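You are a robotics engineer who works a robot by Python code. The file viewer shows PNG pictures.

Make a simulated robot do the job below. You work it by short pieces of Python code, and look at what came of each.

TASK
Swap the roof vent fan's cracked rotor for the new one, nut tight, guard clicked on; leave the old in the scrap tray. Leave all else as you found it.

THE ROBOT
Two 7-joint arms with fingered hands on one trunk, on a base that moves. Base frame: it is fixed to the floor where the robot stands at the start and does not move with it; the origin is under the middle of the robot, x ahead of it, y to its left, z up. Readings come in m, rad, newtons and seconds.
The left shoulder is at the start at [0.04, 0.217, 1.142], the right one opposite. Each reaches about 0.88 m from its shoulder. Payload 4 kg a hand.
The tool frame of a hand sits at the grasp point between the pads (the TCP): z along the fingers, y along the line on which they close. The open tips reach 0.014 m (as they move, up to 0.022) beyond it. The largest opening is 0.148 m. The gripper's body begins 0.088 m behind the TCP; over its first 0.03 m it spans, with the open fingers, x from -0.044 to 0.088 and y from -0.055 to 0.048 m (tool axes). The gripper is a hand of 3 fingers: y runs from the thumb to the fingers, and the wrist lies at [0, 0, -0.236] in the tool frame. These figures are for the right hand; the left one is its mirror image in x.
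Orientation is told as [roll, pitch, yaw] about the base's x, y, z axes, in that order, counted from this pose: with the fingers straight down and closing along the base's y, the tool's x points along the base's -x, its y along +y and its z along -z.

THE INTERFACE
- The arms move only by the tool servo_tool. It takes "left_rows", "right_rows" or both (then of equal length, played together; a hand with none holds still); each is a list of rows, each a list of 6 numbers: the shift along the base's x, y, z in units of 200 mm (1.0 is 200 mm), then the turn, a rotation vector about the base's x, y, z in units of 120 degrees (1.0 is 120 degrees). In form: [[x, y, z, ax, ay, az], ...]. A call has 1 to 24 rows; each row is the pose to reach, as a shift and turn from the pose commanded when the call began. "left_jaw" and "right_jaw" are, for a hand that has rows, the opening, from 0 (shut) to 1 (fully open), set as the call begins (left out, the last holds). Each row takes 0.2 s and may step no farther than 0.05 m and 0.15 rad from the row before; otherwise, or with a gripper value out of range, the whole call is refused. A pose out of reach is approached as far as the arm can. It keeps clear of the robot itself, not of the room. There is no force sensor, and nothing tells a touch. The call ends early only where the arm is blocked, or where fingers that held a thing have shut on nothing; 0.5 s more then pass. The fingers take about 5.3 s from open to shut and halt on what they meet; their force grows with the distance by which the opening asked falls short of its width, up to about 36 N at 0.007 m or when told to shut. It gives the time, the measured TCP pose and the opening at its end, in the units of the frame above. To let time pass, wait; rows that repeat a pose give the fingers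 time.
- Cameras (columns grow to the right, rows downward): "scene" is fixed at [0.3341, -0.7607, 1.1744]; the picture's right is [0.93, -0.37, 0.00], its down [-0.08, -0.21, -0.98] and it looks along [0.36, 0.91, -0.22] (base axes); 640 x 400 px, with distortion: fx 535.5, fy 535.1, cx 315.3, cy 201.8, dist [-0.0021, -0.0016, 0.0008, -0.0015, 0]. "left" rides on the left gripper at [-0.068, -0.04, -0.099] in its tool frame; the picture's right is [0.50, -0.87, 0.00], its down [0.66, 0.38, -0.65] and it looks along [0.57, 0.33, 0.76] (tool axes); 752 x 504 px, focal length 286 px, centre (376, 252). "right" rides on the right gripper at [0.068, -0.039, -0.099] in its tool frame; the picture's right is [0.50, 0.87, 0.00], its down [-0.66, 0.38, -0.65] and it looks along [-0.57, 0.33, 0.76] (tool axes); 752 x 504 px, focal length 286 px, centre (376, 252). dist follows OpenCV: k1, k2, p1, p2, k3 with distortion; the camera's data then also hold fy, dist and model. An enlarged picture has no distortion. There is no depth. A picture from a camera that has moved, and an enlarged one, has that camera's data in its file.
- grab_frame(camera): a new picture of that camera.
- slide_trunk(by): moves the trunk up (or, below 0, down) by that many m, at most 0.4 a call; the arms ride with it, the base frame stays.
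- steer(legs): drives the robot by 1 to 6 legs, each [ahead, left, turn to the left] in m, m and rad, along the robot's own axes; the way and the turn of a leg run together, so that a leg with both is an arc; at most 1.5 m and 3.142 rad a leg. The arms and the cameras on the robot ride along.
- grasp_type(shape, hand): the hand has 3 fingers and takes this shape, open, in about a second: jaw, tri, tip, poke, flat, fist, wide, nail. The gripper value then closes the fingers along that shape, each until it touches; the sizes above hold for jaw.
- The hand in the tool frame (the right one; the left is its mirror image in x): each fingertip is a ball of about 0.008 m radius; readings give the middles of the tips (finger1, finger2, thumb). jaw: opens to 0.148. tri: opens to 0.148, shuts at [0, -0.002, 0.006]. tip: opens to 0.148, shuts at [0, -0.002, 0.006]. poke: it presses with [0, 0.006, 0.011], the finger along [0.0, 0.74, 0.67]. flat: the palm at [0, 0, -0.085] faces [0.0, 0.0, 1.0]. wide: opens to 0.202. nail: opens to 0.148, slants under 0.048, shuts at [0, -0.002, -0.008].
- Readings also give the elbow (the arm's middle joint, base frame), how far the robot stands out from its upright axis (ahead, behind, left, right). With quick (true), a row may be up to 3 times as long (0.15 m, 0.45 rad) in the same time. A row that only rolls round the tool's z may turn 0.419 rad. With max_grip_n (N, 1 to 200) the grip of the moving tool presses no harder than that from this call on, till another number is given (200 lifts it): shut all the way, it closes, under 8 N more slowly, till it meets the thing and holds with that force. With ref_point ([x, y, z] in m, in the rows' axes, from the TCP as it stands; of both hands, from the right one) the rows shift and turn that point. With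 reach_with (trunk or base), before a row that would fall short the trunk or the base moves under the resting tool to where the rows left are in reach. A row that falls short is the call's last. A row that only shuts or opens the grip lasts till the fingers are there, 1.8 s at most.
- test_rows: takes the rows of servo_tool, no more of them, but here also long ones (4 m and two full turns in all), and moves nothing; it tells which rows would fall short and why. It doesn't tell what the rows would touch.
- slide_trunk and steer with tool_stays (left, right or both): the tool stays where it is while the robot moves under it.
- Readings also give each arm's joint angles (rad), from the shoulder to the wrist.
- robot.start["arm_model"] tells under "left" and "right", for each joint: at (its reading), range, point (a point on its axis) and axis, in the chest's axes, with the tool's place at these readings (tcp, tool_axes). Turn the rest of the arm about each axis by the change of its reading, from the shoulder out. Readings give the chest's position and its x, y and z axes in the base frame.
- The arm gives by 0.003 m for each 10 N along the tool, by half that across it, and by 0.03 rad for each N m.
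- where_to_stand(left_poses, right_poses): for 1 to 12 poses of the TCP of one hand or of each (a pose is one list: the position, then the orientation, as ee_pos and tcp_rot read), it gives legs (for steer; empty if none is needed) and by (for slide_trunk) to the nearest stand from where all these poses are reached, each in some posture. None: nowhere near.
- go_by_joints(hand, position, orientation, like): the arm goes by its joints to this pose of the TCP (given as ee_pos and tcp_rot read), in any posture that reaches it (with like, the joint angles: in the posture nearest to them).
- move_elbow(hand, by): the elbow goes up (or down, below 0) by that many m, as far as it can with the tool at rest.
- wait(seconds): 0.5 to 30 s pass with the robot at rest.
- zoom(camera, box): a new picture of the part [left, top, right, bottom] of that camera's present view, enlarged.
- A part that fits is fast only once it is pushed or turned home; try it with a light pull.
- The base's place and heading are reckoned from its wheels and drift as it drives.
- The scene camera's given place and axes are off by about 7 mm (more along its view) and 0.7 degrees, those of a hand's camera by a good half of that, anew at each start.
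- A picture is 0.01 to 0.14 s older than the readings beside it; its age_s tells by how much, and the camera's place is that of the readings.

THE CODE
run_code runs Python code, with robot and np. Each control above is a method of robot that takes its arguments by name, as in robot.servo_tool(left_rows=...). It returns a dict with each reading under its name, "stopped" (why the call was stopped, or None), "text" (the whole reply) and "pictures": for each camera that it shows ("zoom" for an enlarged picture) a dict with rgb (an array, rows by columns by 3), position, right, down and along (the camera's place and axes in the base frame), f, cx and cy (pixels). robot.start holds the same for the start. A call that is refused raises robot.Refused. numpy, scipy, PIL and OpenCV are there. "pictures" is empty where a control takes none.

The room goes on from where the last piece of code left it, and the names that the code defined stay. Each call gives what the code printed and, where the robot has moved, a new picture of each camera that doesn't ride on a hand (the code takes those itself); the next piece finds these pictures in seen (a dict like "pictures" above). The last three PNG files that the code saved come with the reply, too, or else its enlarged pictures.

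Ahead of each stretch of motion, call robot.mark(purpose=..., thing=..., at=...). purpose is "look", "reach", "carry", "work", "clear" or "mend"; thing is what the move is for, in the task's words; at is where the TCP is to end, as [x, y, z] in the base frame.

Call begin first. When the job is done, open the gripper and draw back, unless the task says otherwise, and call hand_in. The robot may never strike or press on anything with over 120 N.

Request:
begin()

```text
The code runs in /workdir/runs/start0.
time: 0.0
left_ee_pos: [0.452, 0.0268, 1.0346]
left_tcp_rot: [0.001, 0.002, 0.001]
left_grip_width: 0.148
left_shape: jaw
left_fingertips: [[-0.0716, 0.0404, 0.0062], [0.0709, 0.0415, 0.0057], [-0.0004, -0.082, 0.0057]]
left_joint angles: [1.864, 0.309, -1.545, 1.733, -1.944, 2.007, -0.798]
left_elbow: [0.3831, 0.2989, 1.2453]
right_ee_pos: [0.3543, -0.2814, 1.0832]
right_tcp_rot: [0.002, 0.0, -0.001]
right_grip_width: 0.1478
right_shape: jaw
right_fingertips: [[0.0717, 0.0412, 0.0053], [-0.0709, 0.0404, 0.0063], [-0.0002, -0.0825, 0.0061]]
right_joint angles: [1.803, 1.014, -1.19, 2.164, -2.162, 2.573, 1.794]
right_elbow: [0.2484, -0.51, 1.2093]
trunk travel left (down, up): [-0.313, 0.193]
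robot x, y, heading: [-0.0003, -0.0026, -0.005]
stands out: [0.546, 0.276, 0.353, 0.585]
chest position: [0.0039, -0.0005, 1.142]
chest axes: [[1.0, 0.0, -0.0043], [0.0, 1.0, 0.0012], [0.0043, -0.0012, 1.0]]
at 0 s; pictures: scene
```

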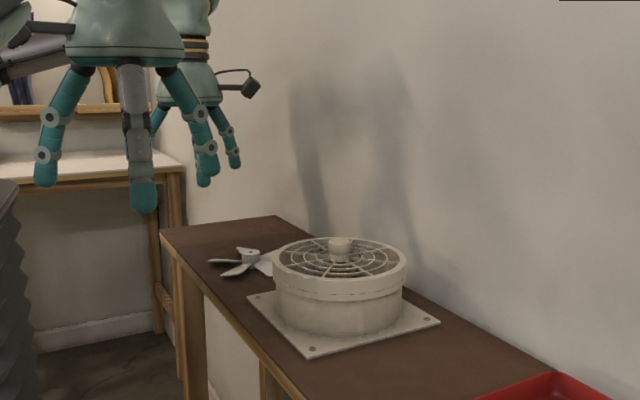

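```python
from PIL import Image
import json
def save(p,name): Image.fromarray(np.asarray(p['rgb']).astype('uint8')).save(name)
print({k:v for k,v in robot.start.items() if k not in('pictures','text')})
L0=robot.grab_frame(camera='left'); R0=robot.grab_frame(camera='right')
print(L0['text'])
save(L0['pictures']['left'],'l.png'); save(R0['pictures']['right'],'r.png')
Z=robot.zoom(camera='scene',box=[200,200,460,370]); save(Z['pictures']['zoom'],'z.png')
for p in (L0['pictures']['left'],R0['pictures']['right'],Z['pictures']['zoom'],robot.start['pictures']['scene']):
    print({k:(v if k!='rgb' else v.shape) for k,v in p.items()})
```

```text
{'stopped': None, 'time': 0.0, 'left_ee_pos': [0.452, 0.0268, 1.0346], 'left_tcp_rot': [0.001, 0.002, 0.001], 'left_grip_width': 0.148, 'left_shape': 'jaw', 'left_fingertips': [[-0.0716, 0.0404, 0.0062], [0.0709, 0.0415, 0.0057], [-0.0004, -0.082, 0.0057]], 'left_joint angles': [1.864, 0.309, -1.545, 1.733, -1.944, 2.007, -0.798], 'left_elbow': [0.3831, 0.2989, 1.2453], 'right_ee_pos': [0.3543, -0.2814, 1.0832], 'right_tcp_rot': [0.002, 0.0, -0.001], 'right_grip_width': 0.1478, 'right_shape': 'jaw', 'right_fingertips': [[0.0717, 0.0412, 0.0053], [-0.0709, 0.0404, 0.0063], [-0.0002, -0.0825, 0.0061]], 'right_joint angles': [1.803, 1.014, -1.19, 2.164, -2.162, 2.573, 1.794], 'right_elbow': [0.2484, -0.51, 1.2093], 'trunk travel left (down, up)': [-0.313, 0.193], 'robot x, y, heading': [-0.0003, -0.0026, -0.005], 'stands out': [0.546, 0.276, 0.353, 0.585], 'chest position': [0.0039, -0.0005, 1.142], 'chest axes': [[1.0, 0.0, -0.0043], [0.0, 1.0, 0.0012], [0.0043, -0.0012, 1.0]], 'arm_model': {'left': {'at': [1.86366, 0.30892, -1.54409, 1.73381, -1.94447, 2.00643, -0.79692], 'range': [[-1.15192, 2.96706], [-0.40143, 2.56563], [-2.56563, 2.56563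], [0.03491, 2.51327], [-2.86234, 2.86234], [-2.86234, 2.86234], [-3.00197, 3.00197]], 'point': [[0.0351, 0.1478, 0.0008], [0.0351, 0.218, 0.0007], [0.1349, 0.2513, 0.0312], [0.3763, 0.3005, 0.1059], [0.4164, 0.217, 0.1209], [0.4411, 0.0302, 0.1339], [0.4416, 0.0301, 0.0789]], 'axis': [[0.0, -1.0, 0.0012], [-0.2928, 0.0012, 0.9562], [-0.9109, -0.3044, -0.2786], [0.3005, -0.0267, -0.9534], [-0.1311, 0.989, -0.069], [0.6011, 0.6206, 0.5036], [-0.0075, 0.0017, 1.0]], 'slides': [False, False, False, False, False, False, False], 'tcp': [0.4429, 0.0298, -0.1018], 'tool_axes': [[-1.0, -0.0006, -0.0075], [-0.0006, 1.0, -0.0017], [0.0075, -0.0017, -1.0]]}, 'right': {'at': [1.8031, 1.01386, -1.18979, 2.16368, -2.16281, 2.57296, 1.79367], 'range': [[-1.15192, 2.96706], [-0.40143, 2.56563], [-2.56563, 2.56563], [0.03491, 2.51327], [-2.86234, 2.86234], [-2.86234, 2.86234], [-3.00197, 3.00197]], 'point': [[0.0351, -0.145, 0.0012], [0.0351, -0.2151, 0.0012], [0.0914, -0.3081, 0.0149], [0.2432, -0.5103, 0.0633], [0.2919, -0.4449, 0.1096], [0.3441, -0.2783, 0.1819], [0.3445, -0.2784, 0.1269]], 'axis': [[0.0, -1.0, 0.0012], [0.2344, -0.0012, -0.9721], [0.5138, -0.8487, 0.125], [-0.5245, -0.1955, 0.8286], [0.2759, 0.8817, 0.3827], [-0.1874, 0.844, -0.5025], [0.0074, -0.0011, -1.0]], 'slides': [False, False, False, False, False, False, False], 'tcp': [0.3458, -0.2786, -0.0538], 'tool_axes': [[-1.0, 0.0003, -0.0074], [0.0003, 1.0, -0.0012], [0.0074, -0.0011, -1.0]]}}}
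taken
{'position': array([ 0.5222, -0.0114,  1.1339]), 'right': array([-0.5002, -0.8659, -0.001 ]), 'down': array([-0.6548,  0.3775,  0.6547]), 'along': array([-0.5666,  0.3282, -0.7558]), 'f': 286.1, 'cx': 376.0, 'cy': 252.0, 'age_s': 0.029, 'rgb': (504, 752, 3)}
{'position': array([ 0.287 , -0.32  ,  1.1821]), 'right': array([-4.998e-01,  8.661e-01,  7.000e-04]), 'down': array([0.6559, 0.3779, 0.6535]), 'along': array([ 0.5658,  0.327 , -0.757 ]), 'f': 286.1, 'cx': 376.0, 'cy': 252.0, 'age_s': 0.025, 'rgb': (504, 752, 3)}
{'position': array([ 0.3341, -0.7607,  1.1744]), 'right': array([ 0.9292, -0.3696,  0.    ]), 'down': array([-0.0818, -0.2057, -0.9752]), 'along': array([ 0.3604,  0.9062, -0.2213]), 'f': 1248.6, 'cx': 285.3, 'cy': 4.1, 'age_s': 0.047, 'rgb': (397, 640, 3)}
{'position': array([ 0.3341, -0.7607,  1.1744]), 'right': array([ 0.9292, -0.3696,  0.    ]), 'down': array([-0.0818, -0.2057, -0.9752]), 'along': array([ 0.3604,  0.9062, -0.2213]), 'f': 535.5, 'cx': 315.3, 'cy': 201.8, 'fy': 535.1, 'dist': array([-0.0021, -0.0016,  0.0008, -0.0015,  0.    ]), 'model': 'radial', 'age_s': 0.047, 'rgb': (400, 640, 3)}
at 0 s; pictures: l.png, r.png, z.png
```

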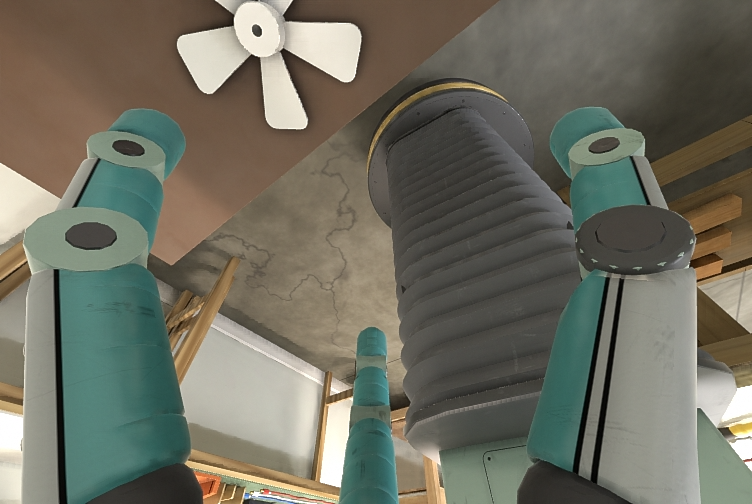

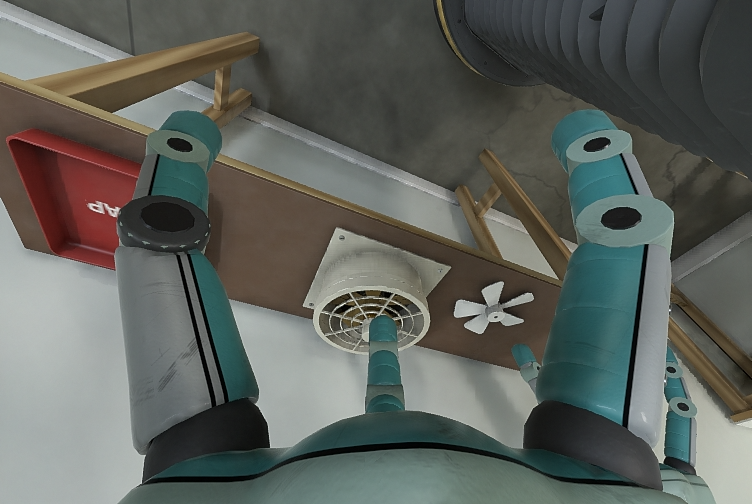

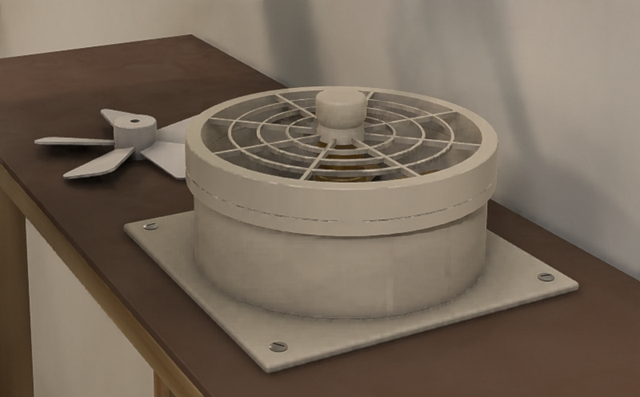

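```python
Z1=robot.zoom(camera='scene',box=[285,225,395,295])['pictures']['zoom']; save(Z1,'z1.png')
Z2=robot.zoom(camera='right',box=[290,215,460,365])['pictures']['zoom']; save(Z2,'z2.png')
Z3=robot.zoom(camera='left',box=[165,0,375,140])['pictures']['zoom']; save(Z3,'z3.png')
for p in (Z1,Z2,Z3): print({k:(v if k!='rgb' else v.shape) for k,v in p.items()})
```

```text
{'position': array([ 0.3341, -0.7607,  1.1744]), 'right': array([ 0.9292, -0.3696,  0.    ]), 'down': array([-0.0818, -0.2057, -0.9752]), 'along': array([ 0.3604,  0.9062, -0.2213]), 'f': 3033.5, 'cx': 179.8, 'cy': -131.6, 'age_s': 0.047, 'rgb': (397, 640, 3)}
{'position': array([ 0.287 , -0.32  ,  1.1821]), 'right': array([-4.998e-01,  8.661e-01,  7.000e-04]), 'down': array([0.6559, 0.3779, 0.6535]), 'along': array([ 0.5658,  0.327 , -0.757 ]), 'f': 961.4, 'cx': 379.4, 'cy': 124.3, 'age_s': 0.025, 'rgb': (504, 752, 3)}
{'position': array([ 0.5222, -0.0114,  1.1339]), 'right': array([-0.5002, -0.8659, -0.001 ]), 'down': array([-0.6548,  0.3775,  0.6547]), 'along': array([-0.5666,  0.3282, -0.7558]), 'f': 1024.6, 'cx': 755.6, 'cy': 902.4, 'age_s': 0.029, 'rgb': (504, 752, 3)}
at 0 s; pictures: z1.png, z2.png, z3.png
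```

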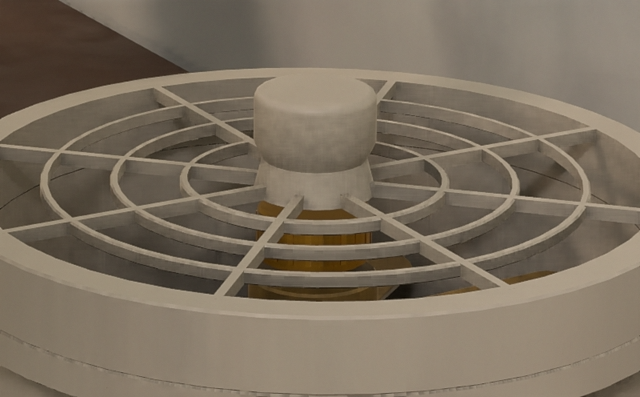

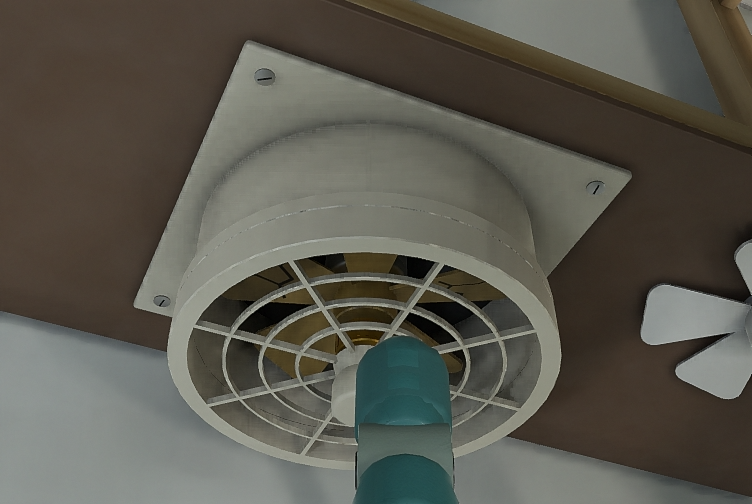

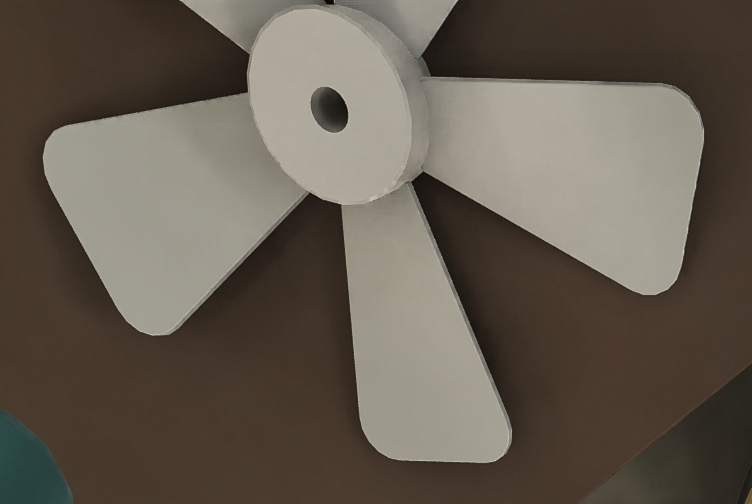

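```python
Z4=robot.zoom(camera='scene',box=[200,230,300,295])['pictures']['zoom']; save(Z4,'z4.png')
Z5=robot.zoom(camera='right',box=[435,265,555,350])['pictures']['zoom']; save(Z5,'z5.png')
Z6=robot.zoom(camera='right',box=[0,100,240,290])['pictures']['zoom']; save(Z6,'z6.png')
for p in (Z4,Z5,Z6): print({k:(v if k!='rgb' else v.shape) for k,v in p.items()})
```

```text
{'position': array([ 0.3341, -0.7607,  1.1744]), 'right': array([ 0.9292, -0.3696,  0.    ]), 'down': array([-0.0818, -0.2057, -0.9752]), 'along': array([ 0.3604,  0.9062, -0.2213]), 'f': 3266.0, 'cx': 717.7, 'cy': -172.1, 'age_s': 0.047, 'rgb': (397, 640, 3)}
{'position': array([ 0.287 , -0.32  ,  1.1821]), 'right': array([-4.998e-01,  8.661e-01,  7.000e-04]), 'down': array([0.6559, 0.3779, 0.6535]), 'along': array([ 0.5658,  0.327 , -0.757 ]), 'f': 1696.6, 'cx': -329.6, 'cy': -77.1, 'age_s': 0.025, 'rgb': (504, 752, 3)}
{'position': array([ 0.287 , -0.32  ,  1.1821]), 'right': array([-4.998e-01,  8.661e-01,  7.000e-04]), 'down': array([0.6559, 0.3779, 0.6535]), 'along': array([ 0.5658,  0.327 , -0.757 ]), 'f': 759.0, 'cx': 997.4, 'cy': 403.2, 'age_s': 0.025, 'rgb': (504, 752, 3)}
at 0 s; pictures: z4.png, z5.png, z6.png
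```

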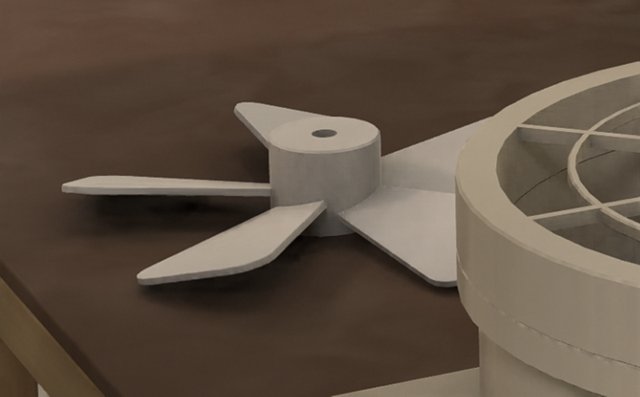

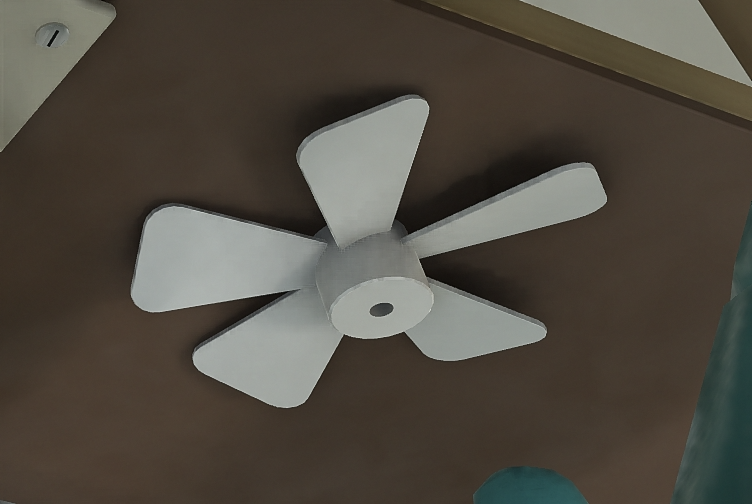

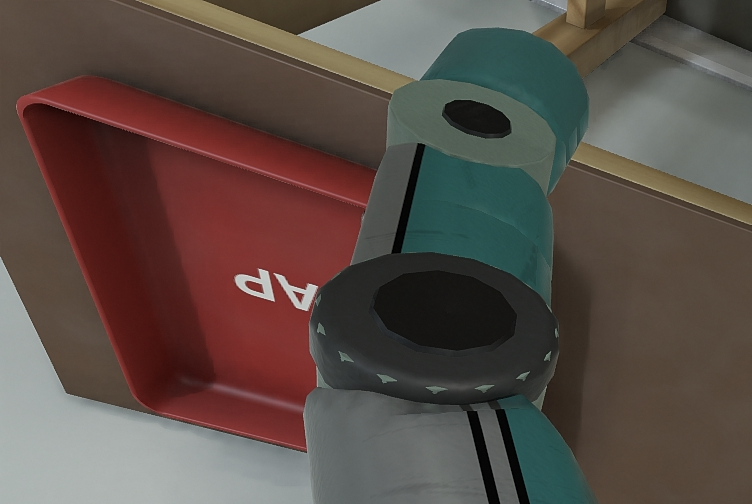

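```python
from scipy.spatial.transform import Rotation as Rot
from scipy.optimize import least_squares
import cv2
np.set_printoptions(precision=4,suppress=True)
def ray(p,u,v):
    d=np.array(p['along'])+np.array(p['right'])*(u-p['cx'])/p['f']+np.array(p['down'])*(v-p['cy'])/p.get('fy',p['f'])
    return np.array(p['position']),d/np.linalg.norm(d)
def tri(*obs):
    A=np.zeros((3,3));b=np.zeros(3);rs=[ray(*o) for o in obs]
    for o,d in rs:
        M=np.eye(3)-np.outer(d,d);A+=M;b+=M@o
    x=np.linalg.solve(A,b)
    return x,[round(float(np.linalg.norm(np.cross(x-o,d))),4) for o,d in rs]
def onz(p,u,v,z):
    o,d=ray(p,u,v);return o+d*(z-o[2])/d[2]
def proj(p,X):
    X=np.asarray(X,float)-np.array(p['position']);z=X@np.array(p['along'])
    return np.stack([p['cx']+p['f']*(X@np.array(p['right']))/z,p['cy']+p.get('fy',p['f'])*(X@np.array(p['down']))/z],-1)
Zs=Z['pictures']['zoom'];S0=robot.start['pictures']['scene'];Lp0=L0['pictures']['left'];Rp0=R0['pictures']['right']
print('hub hole',tri((Z3,329,109),(Z4,324,133),(Z5,381,309)), tri((Z3,329,109),(Z5,381,309)),tri((Z3,329,109),(Z4,324,133)))
print('screw near',tri((Zs,279,346),(Z2,264,77)))
print('screw left',tri((Zs,151,226),(Z2,596,188)))
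print('screw right',tri((Zs,546,277),(Z2,162,301)))
print('corner near',tri((Zs,267,369),(Z2,248,42)))
print('corner left',tri((Zs,124,226),(Z2,632,175)))
print('corner right',tri((Zs,579,285),(Z2,134,307)))
```

```text
hub hole (array([0.5457, 0.0661, 0.8887]), [0.0054, 0.0084, 0.0114]) (array([0.5495, 0.0742, 0.8705]), [0.0047, 0.0047]) (array([0.5485, 0.063 , 0.8981]), [0.0015, 0.0015])
screw near (array([ 0.5325, -0.2374,  0.8692]), [0.0082, 0.0082])
screw left (array([ 0.5117, -0.0795,  0.8738]), [0.0083, 0.0083])
screw right (array([ 0.6995, -0.2179,  0.8659]), [0.0098, 0.0098])
corner near (array([ 0.5214, -0.2501,  0.866 ]), [0.0079, 0.0079])
corner left (array([ 0.4976, -0.0698,  0.8725]), [0.0081, 0.0081])
corner right (array([ 0.7145, -0.2283,  0.8633]), [0.0095, 0.0095])
at 0 s; pictures: none, as the robot has not moved
```

```python
from PIL import ImageDraw
R_home=np.diag([-1.,1,-1])
def toolR(rpy): return Rot.from_euler('xyz',rpy).as_matrix()@R_home
def tips(r,h): return np.array(r[h+'_ee_pos'])+np.array(r[h+'_fingertips'])@toolR(r[h+'_tcp_rot']).T
def draw(p,name,pts=(),circs=(),polys=(),scale=1):
    im=Image.fromarray(np.asarray(p['rgb']).astype('uint8'))
    if scale!=1: im=im.resize((int(im.width*scale),int(im.height*scale)),Image.LANCZOS)
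    d=ImageDraw.Draw(im)
    for X in pts:
        u,v=proj(p,X)*scale; d.line([u-5,v,u+5,v],fill='red'); d.line([u,v-5,u,v+5],fill='red')
    for X,r in circs:
        u,v=proj(p,X)*scale; rr=scale*p['f']*r/((np.array(X)-p['position'])@p['along']); d.ellipse([u-rr,v-rr,u+rr,v+rr],outline='red')
    for P in polys:
        q=proj(p,P)*scale; d.line([tuple(x) for x in q],fill='red')
    im.save(name)
Z7=robot.zoom(camera='scene',box=[20,80,260,230])['pictures']['zoom']
T=list(tips(robot.start,'right'))+list(tips(robot.start,'left'))
draw(Z7,'a.png',T,[(t,0.008) for t in T],scale=2)
draw(Rp0,'b.png',T,[(t,0.008) for t in T],scale=2)
draw(Lp0,'c.png',T[3:],[(t,0.008) for t in T[3:]],scale=2)
```

```text
at 0 s; pictures: a.png, b.png, c.png
```

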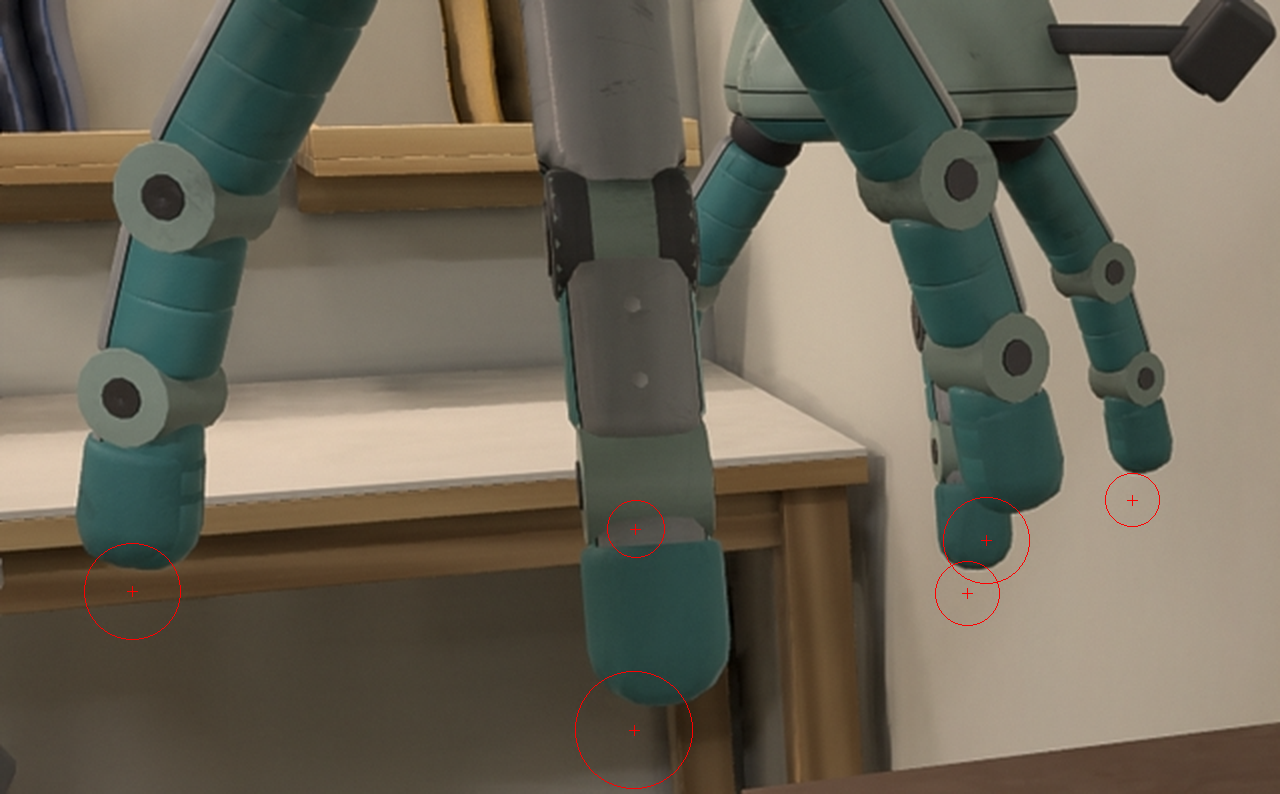

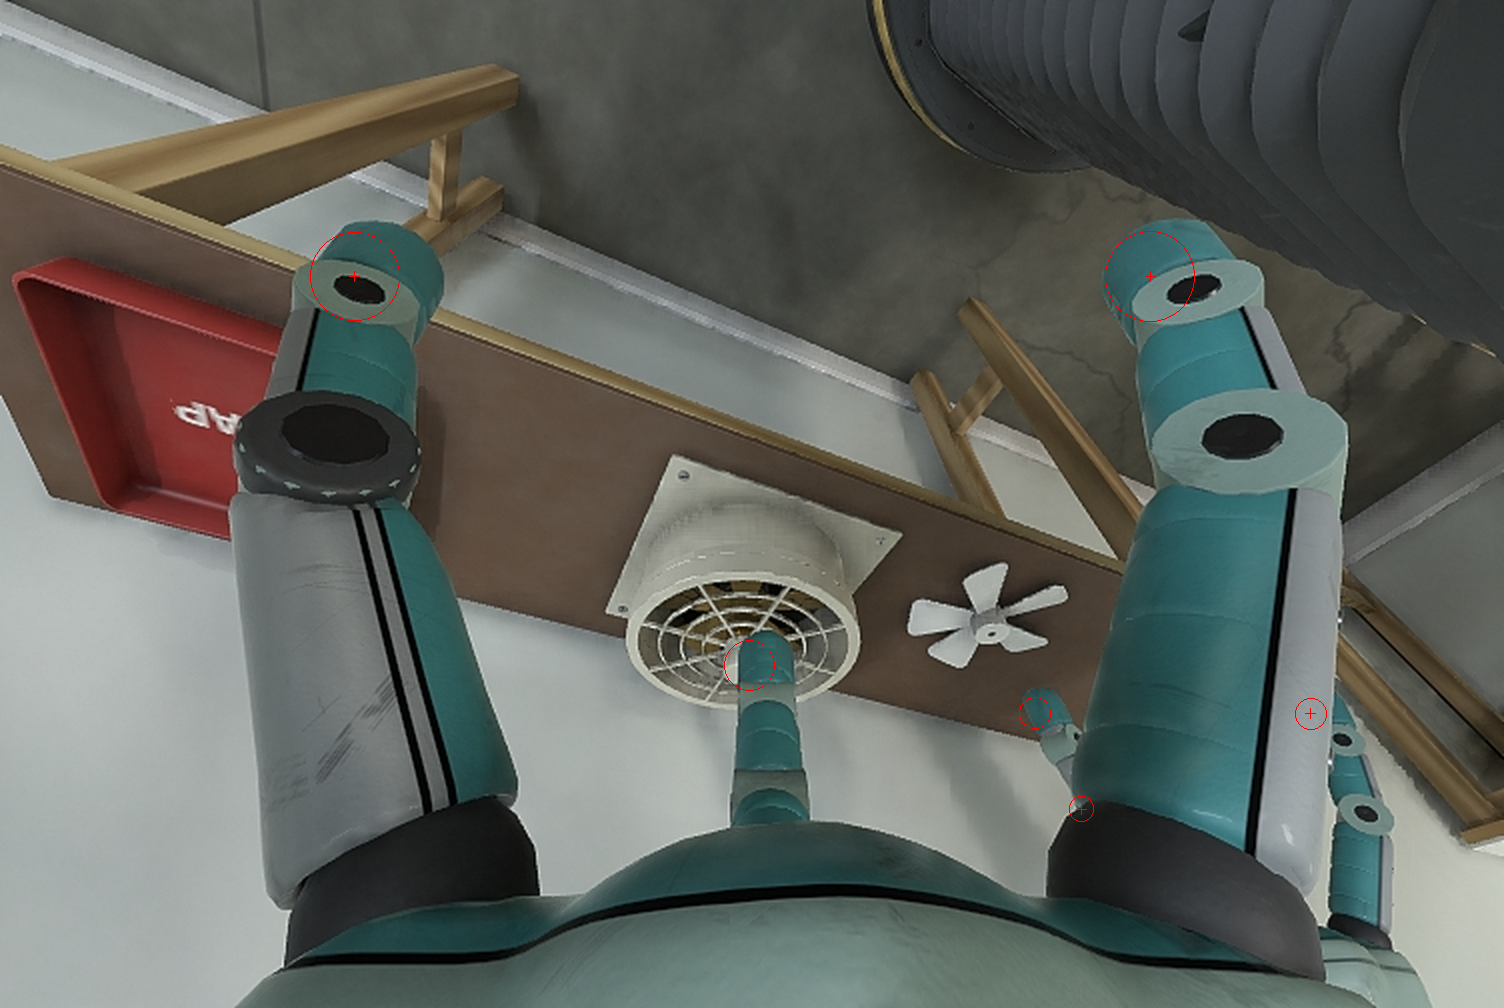

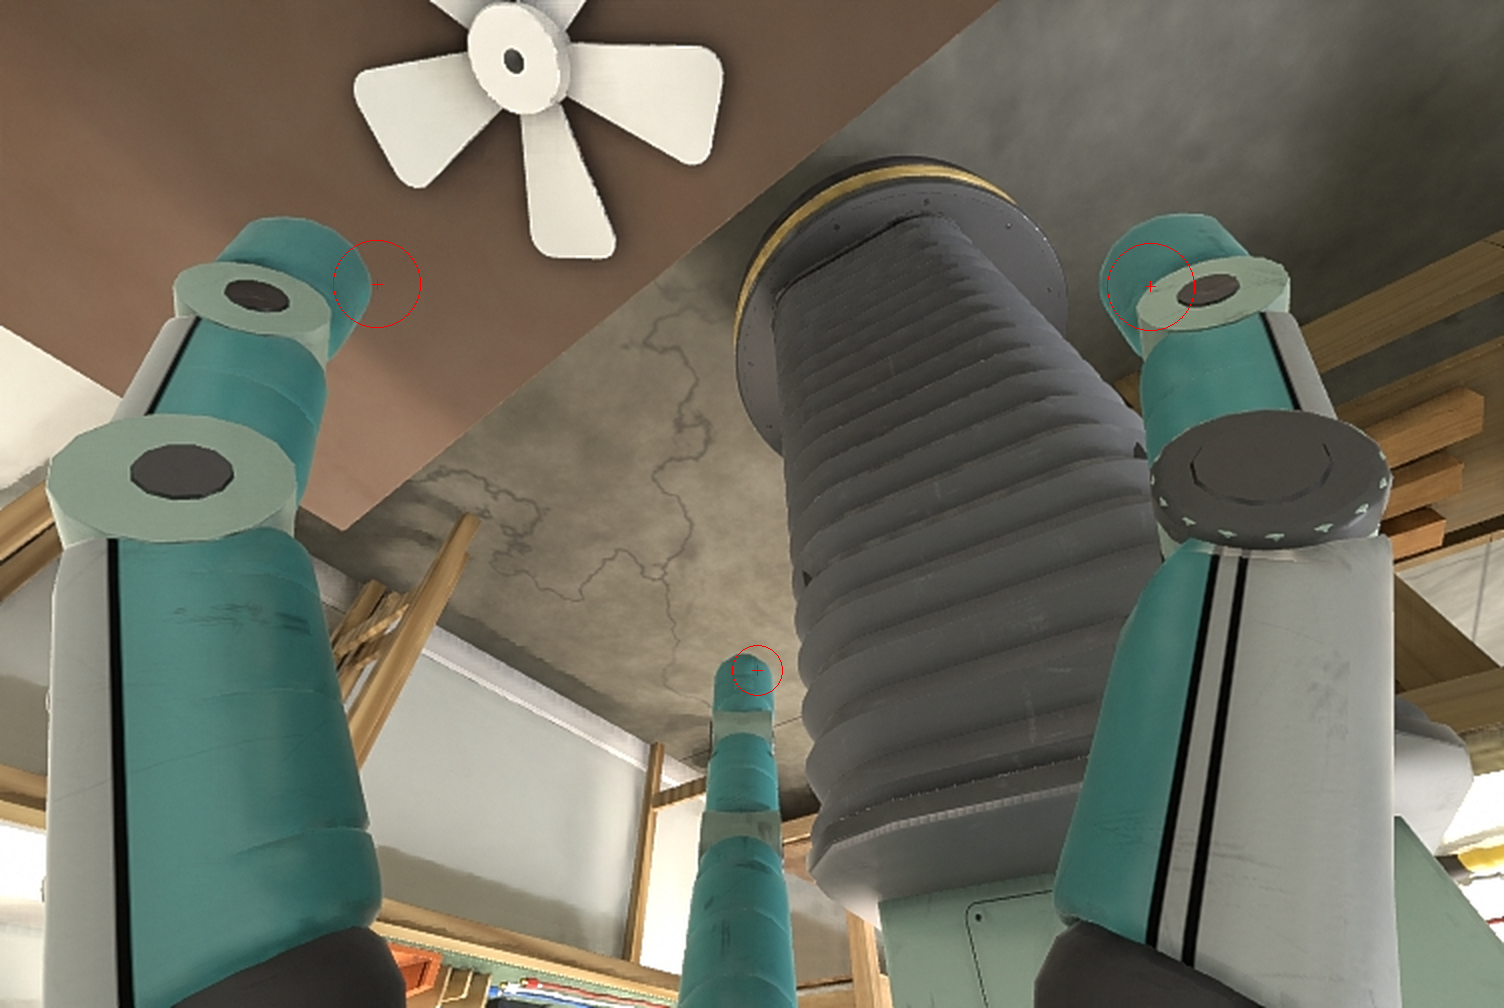

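```python
def corr(p,d):
    # d: translation (cam axes), rotvec (cam axes)
    C=np.stack([p['right'],p['down'],p['along']],1)
    U,_,Vt=np.linalg.svd(C);C=U@Vt
    C2=C@Rot.from_rotvec(d[3:6]).as_matrix()
    q=dict(p);q['position']=np.array(p['position'])+C@d[:3];q['right'],q['down'],q['along']=C2.T
    return q
OBS=[] # name, cam, pic, u,v, sigma(px)
def ob(n,c,p,u,v,s=1.5): OBS.append((n,c,p,u,v,s))
ob('hub','left',Z3,329,109,3);ob('hub','scene',Z4,324,133,3);ob('hub','right',Z5,381,309,3)
for n,a,b in [('s1',(279,346),(264,77)),('s2',(151,226),(596,188)),('s3',(546,277),(162,301)),('c1',(267,368),(248,43)),('c2',(124,226),(632,175)),('c3',(579,284),(134,307))]:
    ob(n,'scene',Zs,*a);ob(n,'right',Z2,*b)
ob('tc','scene',S0,160.5,231,1.5);ob('tc','left',Lp0,171,264,1.5)
st=robot.start
def tipend(h,i):
    t=np.array([[.0725,.042,.013],[-.0725,.042,.013],[0,-.084,.013]])[i]*([-1,1,1] if h=='left' else 1)
    return np.array(st[h+'_ee_pos'])+toolR(st[h+'_tcp_rot'])@t
KN={'rf1':tipend('right',0),'rf2':tipend('right',1),'rth':tipend('right',2),'lf1':tipend('left',0),'lth':tipend('left',2),'lf2':tipend('left',1)}
for n,u,v in [('rf1',141,562),('rth',659,697),('rf2',1010,507),('lth',975,566),('lf1',1141,469)]: ob(n,'scene',Z7,u/2,v/2,2.5)
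ob('rf2','right',Rp0,384,320,2);ob('lth','right',Rp0,519,348,2);ob('rf1','right',Rp0,574,124,5);ob('rth','right',Rp0,198,124,5)
ob('lf2','left',Lp0,371.5,332,2);ob('lf1','left',Lp0,156,124,6);ob('lth','left',Lp0,578,122,6)
def BA(OBS,KN):
    names=sorted({o[0] for o in OBS}-set(KN));cams=['scene','right','left']
    x0=[np.zeros(18)]+[tri(*[(o[2],o[3],o[4]) for o in OBS if o[0]==n])[0] for n in names]
    def un(x): return {c:x[6*i:6*i+6] for i,c in enumerate(cams)},{**KN,**{n:x[18+3*i:21+3*i] for i,n in enumerate(names)}}
    def f(x):
        D,P=un(x);r=[]
        for n,c,p,u,v,s in OBS: r+=list((proj(corr(p,D[c]),P[n])-[u,v])/s)
        r+=list(D['scene']/[.007,.007,.012,.012,.012,.012])
        for c in cams[1:]: r+=list(D[c]/[.004,.004,.007,.007,.007,.007])
        return np.array(r)
    s=least_squares(f,np.concatenate(x0),x_scale=0.01);return un(s.x),s
(D,P),s=BA(OBS,KN)
print(D);print(P);print(s.fun.round(1))
cs=lambda p:corr(p,D['scene']);cr=lambda p:corr(p,D['right']);cl=lambda p:corr(p,D['left'])
print('centre',(P['s2']+P['s3'])/2,(P['c2']+P['c3'])/2)
```

```text
{'scene': array([-0.0046,  0.0083,  0.0034, -0.0091,  0.002 ,  0.0021]), 'right': array([-0.0041,  0.0027, -0.0021, -0.0009, -0.0031, -0.0001]), 'left': array([ 0.0047, -0.0001,  0.0099,  0.0032,  0.001 ,  0.0022])}
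{'rf1': array([ 0.2818, -0.2393,  1.0703]), 'rf2': array([ 0.4268, -0.2394,  1.0703]), 'rth': array([ 0.3542, -0.3654,  1.07  ]), 'lf1': array([0.5244, 0.0689, 1.0215]), 'lth': array([ 0.4521, -0.0572,  1.0215]), 'lf2': array([0.3794, 0.0687, 1.0218]), 'c1': array([ 0.5226, -0.2533,  0.8597]), 'c2': array([ 0.5017, -0.0658,  0.8605]), 'c3': array([ 0.7132, -0.2327,  0.859 ]), 'hub': array([0.5437, 0.0635, 0.8816]), 's1': array([ 0.5337, -0.2404,  0.8623]), 's2': array([ 0.5156, -0.0765,  0.8625]), 's3': array([ 0.6988, -0.2221,  0.8608]), 'tc': array([0.4275, 0.3463, 0.8536])}
[-0.  -0.2 -0.3  0.2  0.1  0.2 -0.   0.  -0.   0.   0.  -0.   0.  -0.
 -0.1  0.2 -0.1  0.2  0.1 -0.1  0.1 -0.2  0.1 -0.1  0.  -0.1 -0.   0.
 -0.   0.  -0.2 -0.1 -0.  -0.1  0.3  0.3 -0.5  0.2 -0.1 -0.6  0.6  0.
  0.2 -0.1 -0.6  0.4 -0.5 -0.9  0.4  0.2  0.1  0.1  0.2  0.1  0.8  0.3
 -0.3  0.4 -0.7  1.2  0.3 -0.8  0.2  0.2 -1.   0.7 -0.3 -0.1 -0.4 -0.
  1.2 -0.   1.4  0.5  0.1  0.3]
centre [ 0.6072 -0.1493  0.8617] [ 0.6075 -0.1493  0.8598]
at 0 s; pictures: none, as the robot has not moved
```

```python
FC=np.array([0.6073,-0.1493])
def onaxis(p,u,v,xy):
    o,d=ray(p,u,v);t=((xy-o[:2])@d[:2])/(d[:2]@d[:2]);X=o+t*d
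    return X[2],float(d[0]*(X[1]-xy[1])-d[1]*(X[0]-xy[0]))/np.linalg.norm(d[:2])
for n,u,v in [('knob top c',315,94),('knob L top',254,97),('knob R top',377,97),('knob L low',255,145),('knob R low',376,145),('neck L',260,168),('hub L',257,192),('hub R',373,192),('nut L',257,208),('nut R',373,212)]:
    print(n,np.round(onaxis(cs(Z1),u,v,FC),4))
for n,u,v in [('rim L top',186,137),('rim R top',498,141),('rim L low',187,178),('rim R low',496,183),('housing L',195,255),('housing R',486,258)]:
    print(n,np.round(onaxis(cs(Zs),u,v,FC),4))
for n,u,v in [('hub L top',269,135),('hub R top',380,135),('hub R',382,180)]:
    print(n,np.round(onaxis(cs(Z4),u,v,P['hub'][:2]),4))
zt=0.855
for n,u,v in [('far l',160.5,231),('far r',274,215),('front',305,398),('back',550,367),('back2',410,290)]: print(n,onz(cs(S0),u,v,zt))
for n,u,v in [('front',0,78),('front',300,185),('front',555,283),('back corner',24,248),('back',270,308),('back',480,360)]: print(n,onz(cr(Rp0),u,v,zt))
for z in (0.875,0.885):
    print('tray',z,onz(cs(S0),556,372,z),onz(cs(S0),477,398,z),onz(cr(Z6),17,105,z),onz(cr(Z6),145,410,z))
print(onz(cr(Z6),85,76,zt))
print(robot.where_to_stand(right_poses=[[.607,-.149,1.05,0,0,0],[.607,-.149,.9,0,0,0],[.544,.063,.88,0,0,0],[.544,.063,1.0,0,0,0],[.65,-.58,.9,0,0,0]])['text'])
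print(robot.where_to_stand(right_poses=[[.607,-.149,1.05,0,0,0],[.607,-.149,.9,0,0,0],[.65,-.58,.9,0,0,0]],left_poses=[[.607,-.149,1.05,0,0,0],[.607,-.149,.9,0,0,0],[.544,.063,.88,0,0,0]])['text'])
```

```text
knob top c [0.9542 0.0001]
knob L top [0.9534 0.0141]
knob R top [ 0.9538 -0.0142]
knob L low [0.9418 0.0138]
knob R low [ 0.9422 -0.0141]
neck L [0.9362 0.0126]
hub L [0.9303 0.0133]
hub R [ 0.9307 -0.0136]
nut L [0.9264 0.0133]
nut R [ 0.9258 -0.0136]
rim L top [0.9333 0.0869]
rim R top [ 0.9336 -0.0874]
rim L low [0.909  0.0868]
rim R low [ 0.9089 -0.0872]
housing L [0.862  0.0832]
housing R [ 0.8634 -0.0833]
hub L top [0.8819 0.0145]
hub R top [ 0.8806 -0.0153]
hub R [ 0.8677 -0.0155]
far l [0.4275 0.3397 0.855 ]
far r [0.6822 0.3754 0.855 ]
front [ 0.4953 -0.3171  0.855 ]
back [ 0.7638 -0.3632  0.855 ]
back2 [ 0.7367 -0.1199  0.855 ]
front [ 0.526  -0.6229  0.855 ]
front [ 0.4884 -0.3211  0.855 ]
front [0.4472 0.1138 0.855 ]
back corner [ 0.7967 -0.6467  0.855 ]
back [ 0.7533 -0.2825  0.855 ]
back [0.7005 0.1837 0.855 ]
tray 0.875 [ 0.7342 -0.3982  0.875 ] [ 0.6321 -0.4049  0.875 ] [ 0.5824 -0.613   0.875 ] [ 0.7595 -0.591   0.875 ]
tray 0.885 [ 0.7203 -0.4105  0.885 ] [ 0.6217 -0.4171  0.885 ] [ 0.573  -0.6036  0.885 ] [ 0.7444 -0.5824  0.885 ]
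[ 0.5715 -0.604   0.855 ]
legs: [[0.225, 0.0, 0.0]]
by: 0.0
legs: [[0.225, -0.075, 0.0]]
by: 0.0
at 0 s; pictures: scene
```

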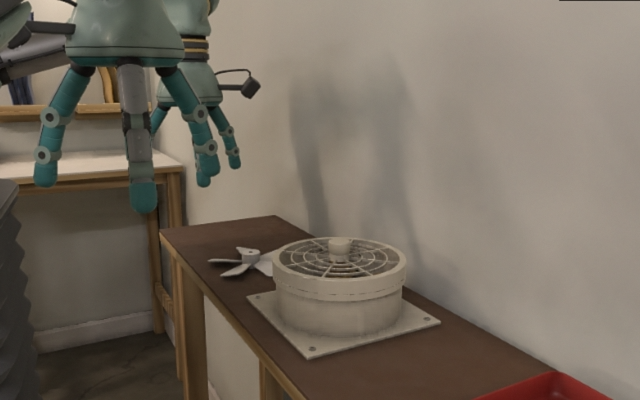

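```python
for n,u,v in [('wall foot',8,0),('wall foot',130,52),('wall foot',300,122),('wall foot',450,187),('leg R front foot',250,34),('leg R back foot',245,90),('leg L front foot',485,150),('leg L back foot',462,187)]: print(n,onz(cr(Rp0),u,v,0))
AM=st['arm_model']
def fk(h,q):
    m=AM[h];Rm=np.eye(3);t=np.zeros(3);pts=[]
    for i in range(7):
        a=np.array(m['axis'][i]);a/=np.linalg.norm(a);p=np.array(m['point'][i])
        pts.append(Rm@p+t)
        Ri=Rot.from_rotvec(a*(q[i]-m['at'][i])).as_matrix()
        t=t+Rm@(p-Ri@p);Rm=Rm@Ri
    return Rm@np.array(m['tcp'])+t,Rm@np.array(m['tool_axes']).T,pts
for h in('left','right'):
    x,Rm,pts=fk(h,st[h+'_joint angles']);print(h,np.linalg.norm(pts[3]-pts[1]),np.linalg.norm(pts[5]-pts[3]),np.linalg.norm(pts[5]-pts[1]))
print({k:v for k,v in L0.items() if k not in('pictures',)})
```

```text
wall foot [ 0.8522 -1.3241  0.    ]
wall foot [ 0.8158 -0.993   0.    ]
wall foot [ 0.7427 -0.4102  0.    ]
wall foot [0.6696 0.2832 0.    ]
leg R front foot [ 0.5618 -0.6493  0.    ]
leg R back foot [ 0.737  -0.6245  0.    ]
leg L front foot [0.4627 0.2998 0.    ]
leg L back foot [0.6422 0.3308 0.    ]
left 0.36645699791658387 0.2793655842249648 0.46691848895216215
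right 0.3664765476269009 0.2794114667736384 0.36341080600648173
{'stopped': None, 'text': 'taken', 'taken': ''}
at 0 s; pictures: none, as the robot has not moved
```

```python
robot.mark(purpose='reach',thing='guard',at=[0.607,-0.149,0.95])
r=robot.steer(legs=[[0.12,-0.10,0.0]]);print(r['text'])
VIEWS=[]
def snap(c,name=None):
    p=robot.grab_frame(camera=c)['pictures'][c]
    if name: save(p,name)
    return p
def zoom(c,box,name=None):
    p=robot.zoom(camera=c,box=[int(round(b)) for b in box])['pictures']['zoom']
    if name: save(p,name)
    return p
r1=r
Lp1=snap('left','l.png');Rp1=snap('right','r.png')
print(Lp1['position'],Rp1['position'])
```

```text
time: 2.2
left_ee_pos: [0.572, -0.0715, 1.036]
left_tcp_rot: [0.001, 0.002, 0.001]
left_grip_width: 0.148
left_shape: jaw
left_fingertips: [[-0.0716, 0.0404, 0.0062], [0.0709, 0.0415, 0.0057], [-0.0004, -0.082, 0.0057]]
left_joint angles: [1.864, 0.309, -1.545, 1.735, -1.944, 2.007, -0.798]
left_elbow: [0.5019, 0.2035, 1.2444]
right_ee_pos: [0.4731, -0.3801, 1.0832]
right_tcp_rot: [0.002, 0.0, -0.001]
right_grip_width: 0.1478
right_shape: jaw
right_fingertips: [[0.0717, 0.0412, 0.0053], [-0.0709, 0.0404, 0.0063], [-0.0002, -0.0825, 0.0061]]
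right_joint angles: [1.803, 1.014, -1.189, 2.164, -2.161, 2.573, 1.794]
right_elbow: [0.3666, -0.6117, 1.2008]
trunk travel left (down, up): [-0.313, 0.193]
robot x, y, heading: [0.119, -0.0991, -0.002]
stands out: [0.546, 0.276, 0.354, 0.585]
chest position: [0.1244, -0.1, 1.1417]
chest axes: [[1.0, -0.0007, -0.0037], [0.0007, 1.0, 0.0007], [0.0037, -0.0007, 1.0]]
[ 0.6408 -0.1088  1.1351] [ 0.4056 -0.4191  1.1818]
at 2 s; pictures: scene, l.png, r.png
```

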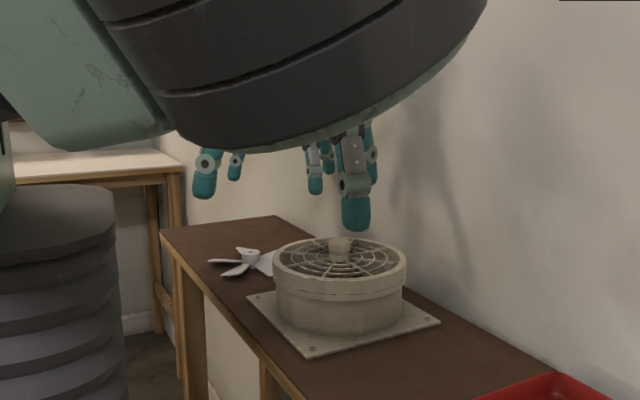

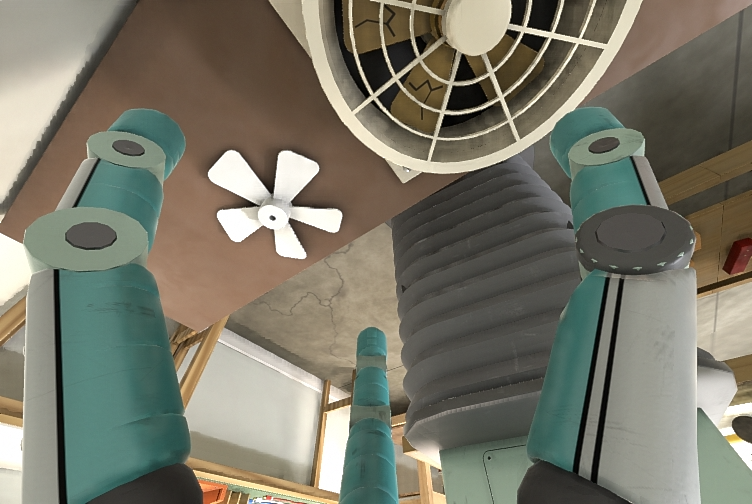

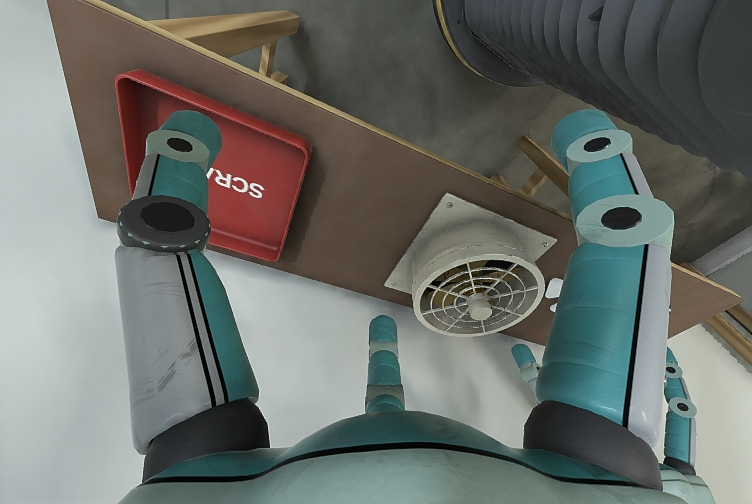

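```python
A1=zoom('left',[370,0,640,185],'a.png');A2=zoom('right',[375,185,570,345],'b.png');A3=zoom('left',[195,145,355,265],'c.png')
for p in(A1,A2,A3):print(p['position'],p['along'])
```

```text
[ 0.6408 -0.1088  1.1351] [-0.567   0.3265 -0.7562]
[ 0.4056 -0.4191  1.1818] [ 0.5651  0.3286 -0.7568]
[ 0.6408 -0.1088  1.1351] [-0.567   0.3265 -0.7562]
at 2 s; pictures: a.png, b.png, c.png
```

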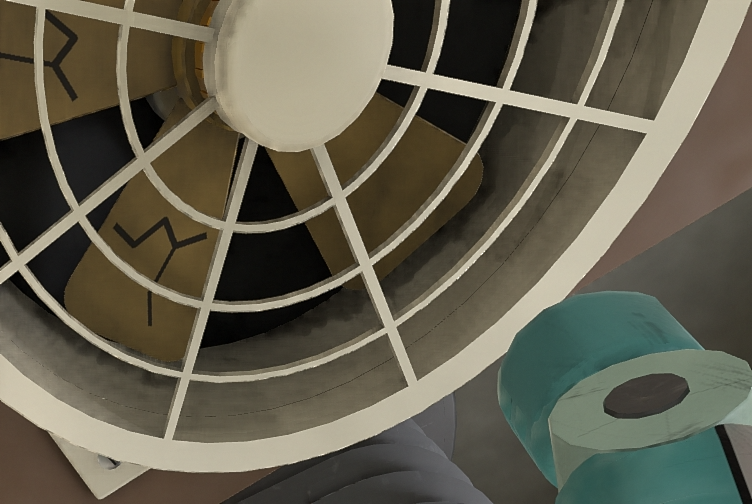

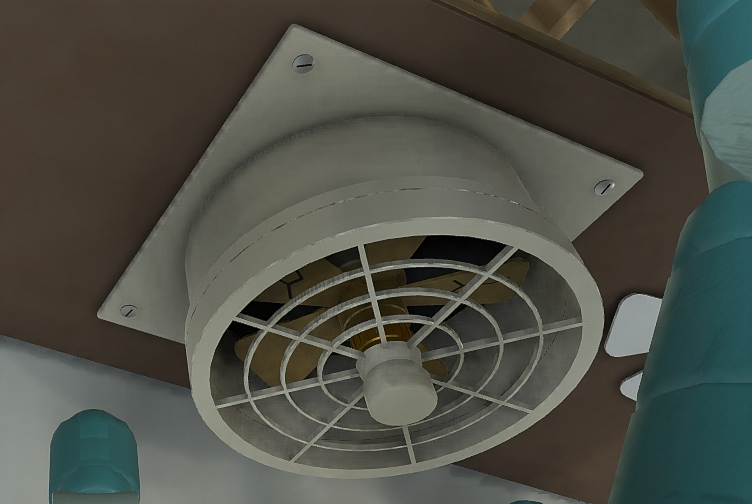

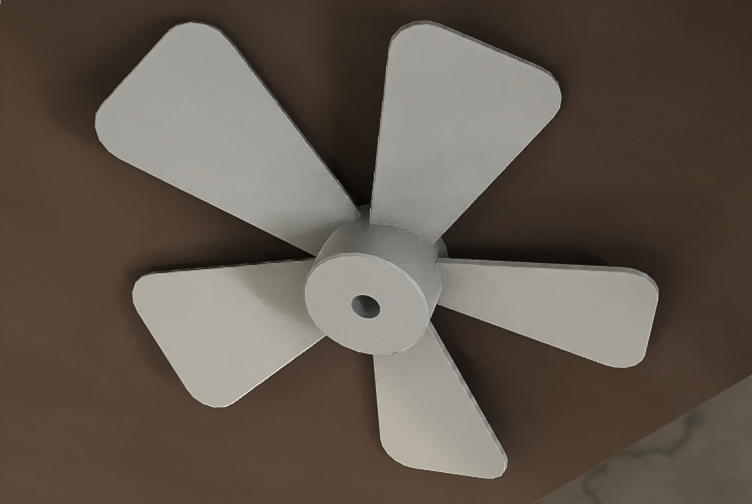

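```python
ob('hub','left',A3,365,306,2)
for n,b in [('s1',(303,64)),('s2',(604,188)),('s3',(128,311)),('c1',(293,25)),('c2',(643,173)),('c3',(97,316))]: ob(n,'right',A2,*b)
ob('c2','left',A1,100,498,2)
ob('knob','left',A1,311,65,3);ob('knob','right',A2,403,404,2);ob('knob','scene',Z1,315,94,3)
ob('tc','left',Lp1,199,332,1.5);ob('tc','right',Rp1,742,298,1.5)
# spoke ends on the guard rim
ob('g1','right',A2,360.5,245);ob('g1','scene',Z1,-4,237,6)
OBS=[o for o in OBS if o[0]!='g1']
def vk(c,p): return (c,)+tuple(np.round(p['position'],4))
def BA(OBS,KN,sp=.0009,sr=.0015):
    names=sorted({o[0] for o in OBS}-set(KN));cams=['scene','right','left']
    views=sorted({vk(o[1],o[2]) for o in OBS if o[1]!='scene'});nv=len(views);o0=18+6*nv
    x0=[np.zeros(o0)]+[tri(*[(o[2],o[3],o[4]) for o in OBS if o[0]==n])[0] for n in names]
    def un(x): return {c:x[6*i:6*i+6] for i,c in enumerate(cams)},{**KN,**{n:x[o0+3*i:o0+3+3*i] for i,n in enumerate(names)}},{v:x[18+6*i:24+6*i] for i,v in enumerate(views)}
    def f(x):
        D,P,V=un(x);r=[]
        for n,c,p,u,v,s in OBS: r+=list((proj(corr(p,D[c]+V.get(vk(c,p),0)),P[n])-[u,v])/s)
        r+=list(D['scene']/[.007,.007,.012,.012,.012,.012])
        for c in cams[1:]: r+=list(D[c]/[.004,.004,.007,.007,.007,.007])
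        for v in views: r+=list(V[v]/[sp,sp,sp,sr,sr,sr])
        return np.array(r)
    s=least_squares(f,np.concatenate(x0),x_scale=0.01);return un(s.x),s
(D,P,V),s=BA(OBS,KN)
print(D);print({k:v for k,v in P.items() if k not in KN});print(s.fun.round(1))
def cc(c,p): return corr(p,D[c]+V.get(vk(c,p),0))
for u,v in [(651,127),(413,385),(168,438)]: print(onz(cc('left',A1),u,v,0.933))
for u,v in [(360.5,245),(516,248),(581,324),(530,411),(413,463),(291,461),(217,407),(236,318)]: print(onz(cc('right',A2),u,v,0.933))
for z in (.875,.88): print([onz(cc('right',Rp1),u,v,z) for u,v in [(115,76),(310,150),(277,263)]])
print(onz(cc('right',Rp1),312,143,.855),onz(cc('right',Rp1),139,68,.855))
```

```text
{'scene': array([-0.0065,  0.0085,  0.0072, -0.0086,  0.0032,  0.0022]), 'right': array([-0.0043,  0.0026, -0.0022, -0.0016, -0.0024,  0.0013]), 'left': array([ 0.0036, -0.0008,  0.0083,  0.0014,  0.0062,  0.0017])}
{'c1': array([ 0.521 , -0.2541,  0.8616]), 'c2': array([ 0.501 , -0.0671,  0.8621]), 'c3': array([ 0.7097, -0.2337,  0.8611]), 'hub': array([0.5437, 0.0634, 0.8822]), 'knob': array([ 0.6044, -0.1507,  0.9554]), 's1': array([ 0.5322, -0.2409,  0.8642]), 's2': array([ 0.5149, -0.0772,  0.8639]), 's3': array([ 0.6959, -0.223 ,  0.8629]), 'tc': array([0.4271, 0.3428, 0.8554])}
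[-0.1 -0.   0.2  0.3  0.3  0.2 -0.  -0.1  0.2  0.1  0.3 -0.1  0.1  0.3
 -0.1  0.1  0.   0.1  0.2  0.1 -0.3 -0.4  0.3 -0.  -0.3 -0.1 -0.3  0.1
  0.  -0.5 -0.4 -0.2  0.1 -0.2 -0.5  0.2 -0.1  0.3  0.5 -0.8  0.8  0.
  0.5 -0.1 -0.4  0.5 -0.5 -1.   0.5  0.3  0.2  0.3  0.1 -0.1  1.1  0.5
 -0.5  0.7  0.2  0.  -0.2 -0.2  0.  -0.5 -0.1 -0.   0.4  0.3 -0.4 -0.1
 -0.2  0.6 -0.3  0.9 -0.  -0.8  0.4 -0.  -1.   0.  -0.  -0.6  0.3  0.5
 -0.9  1.2  0.6 -0.7  0.3  0.2 -1.1  0.6 -0.3 -0.2 -0.3  0.2  0.9 -0.2
  1.2  0.2  0.9  0.2  0.2  0.3  0.7 -0.   0.1  0.   0.  -0.4 -0.5  0.1
  0.1  0.  -0.2 -0.1  0.1  0.2 -0.1  0.2 -0.   0.2 -0.1 -0.3 -0.  -0.1]
[ 0.5554 -0.2138  0.933 ]
[ 0.5258 -0.1601  0.933 ]
[ 0.5436 -0.1017  0.933 ]
[ 0.5578 -0.2087  0.933 ]
[ 0.5292 -0.1557  0.933 ]
[ 0.5465 -0.0984  0.933 ]
[ 0.5987 -0.0701  0.933 ]
[ 0.6564 -0.0871  0.933 ]
[ 0.6847 -0.14    0.933 ]
[ 0.6676 -0.1968  0.933 ]
[ 0.6148 -0.2253  0.933 ]
[array([ 0.5737, -0.6084,  0.875 ]), array([ 0.5489, -0.4246,  0.875 ]), array([ 0.7331, -0.4049,  0.875 ])]
[array([ 0.571 , -0.6054,  0.88  ]), array([ 0.5467, -0.4246,  0.88  ]), array([ 0.7278, -0.4052,  0.88  ])]
[ 0.5492 -0.4257  0.855 ] [ 0.5648 -0.5999  0.855 ]
at 2 s; pictures: none, as the robot has not moved
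```

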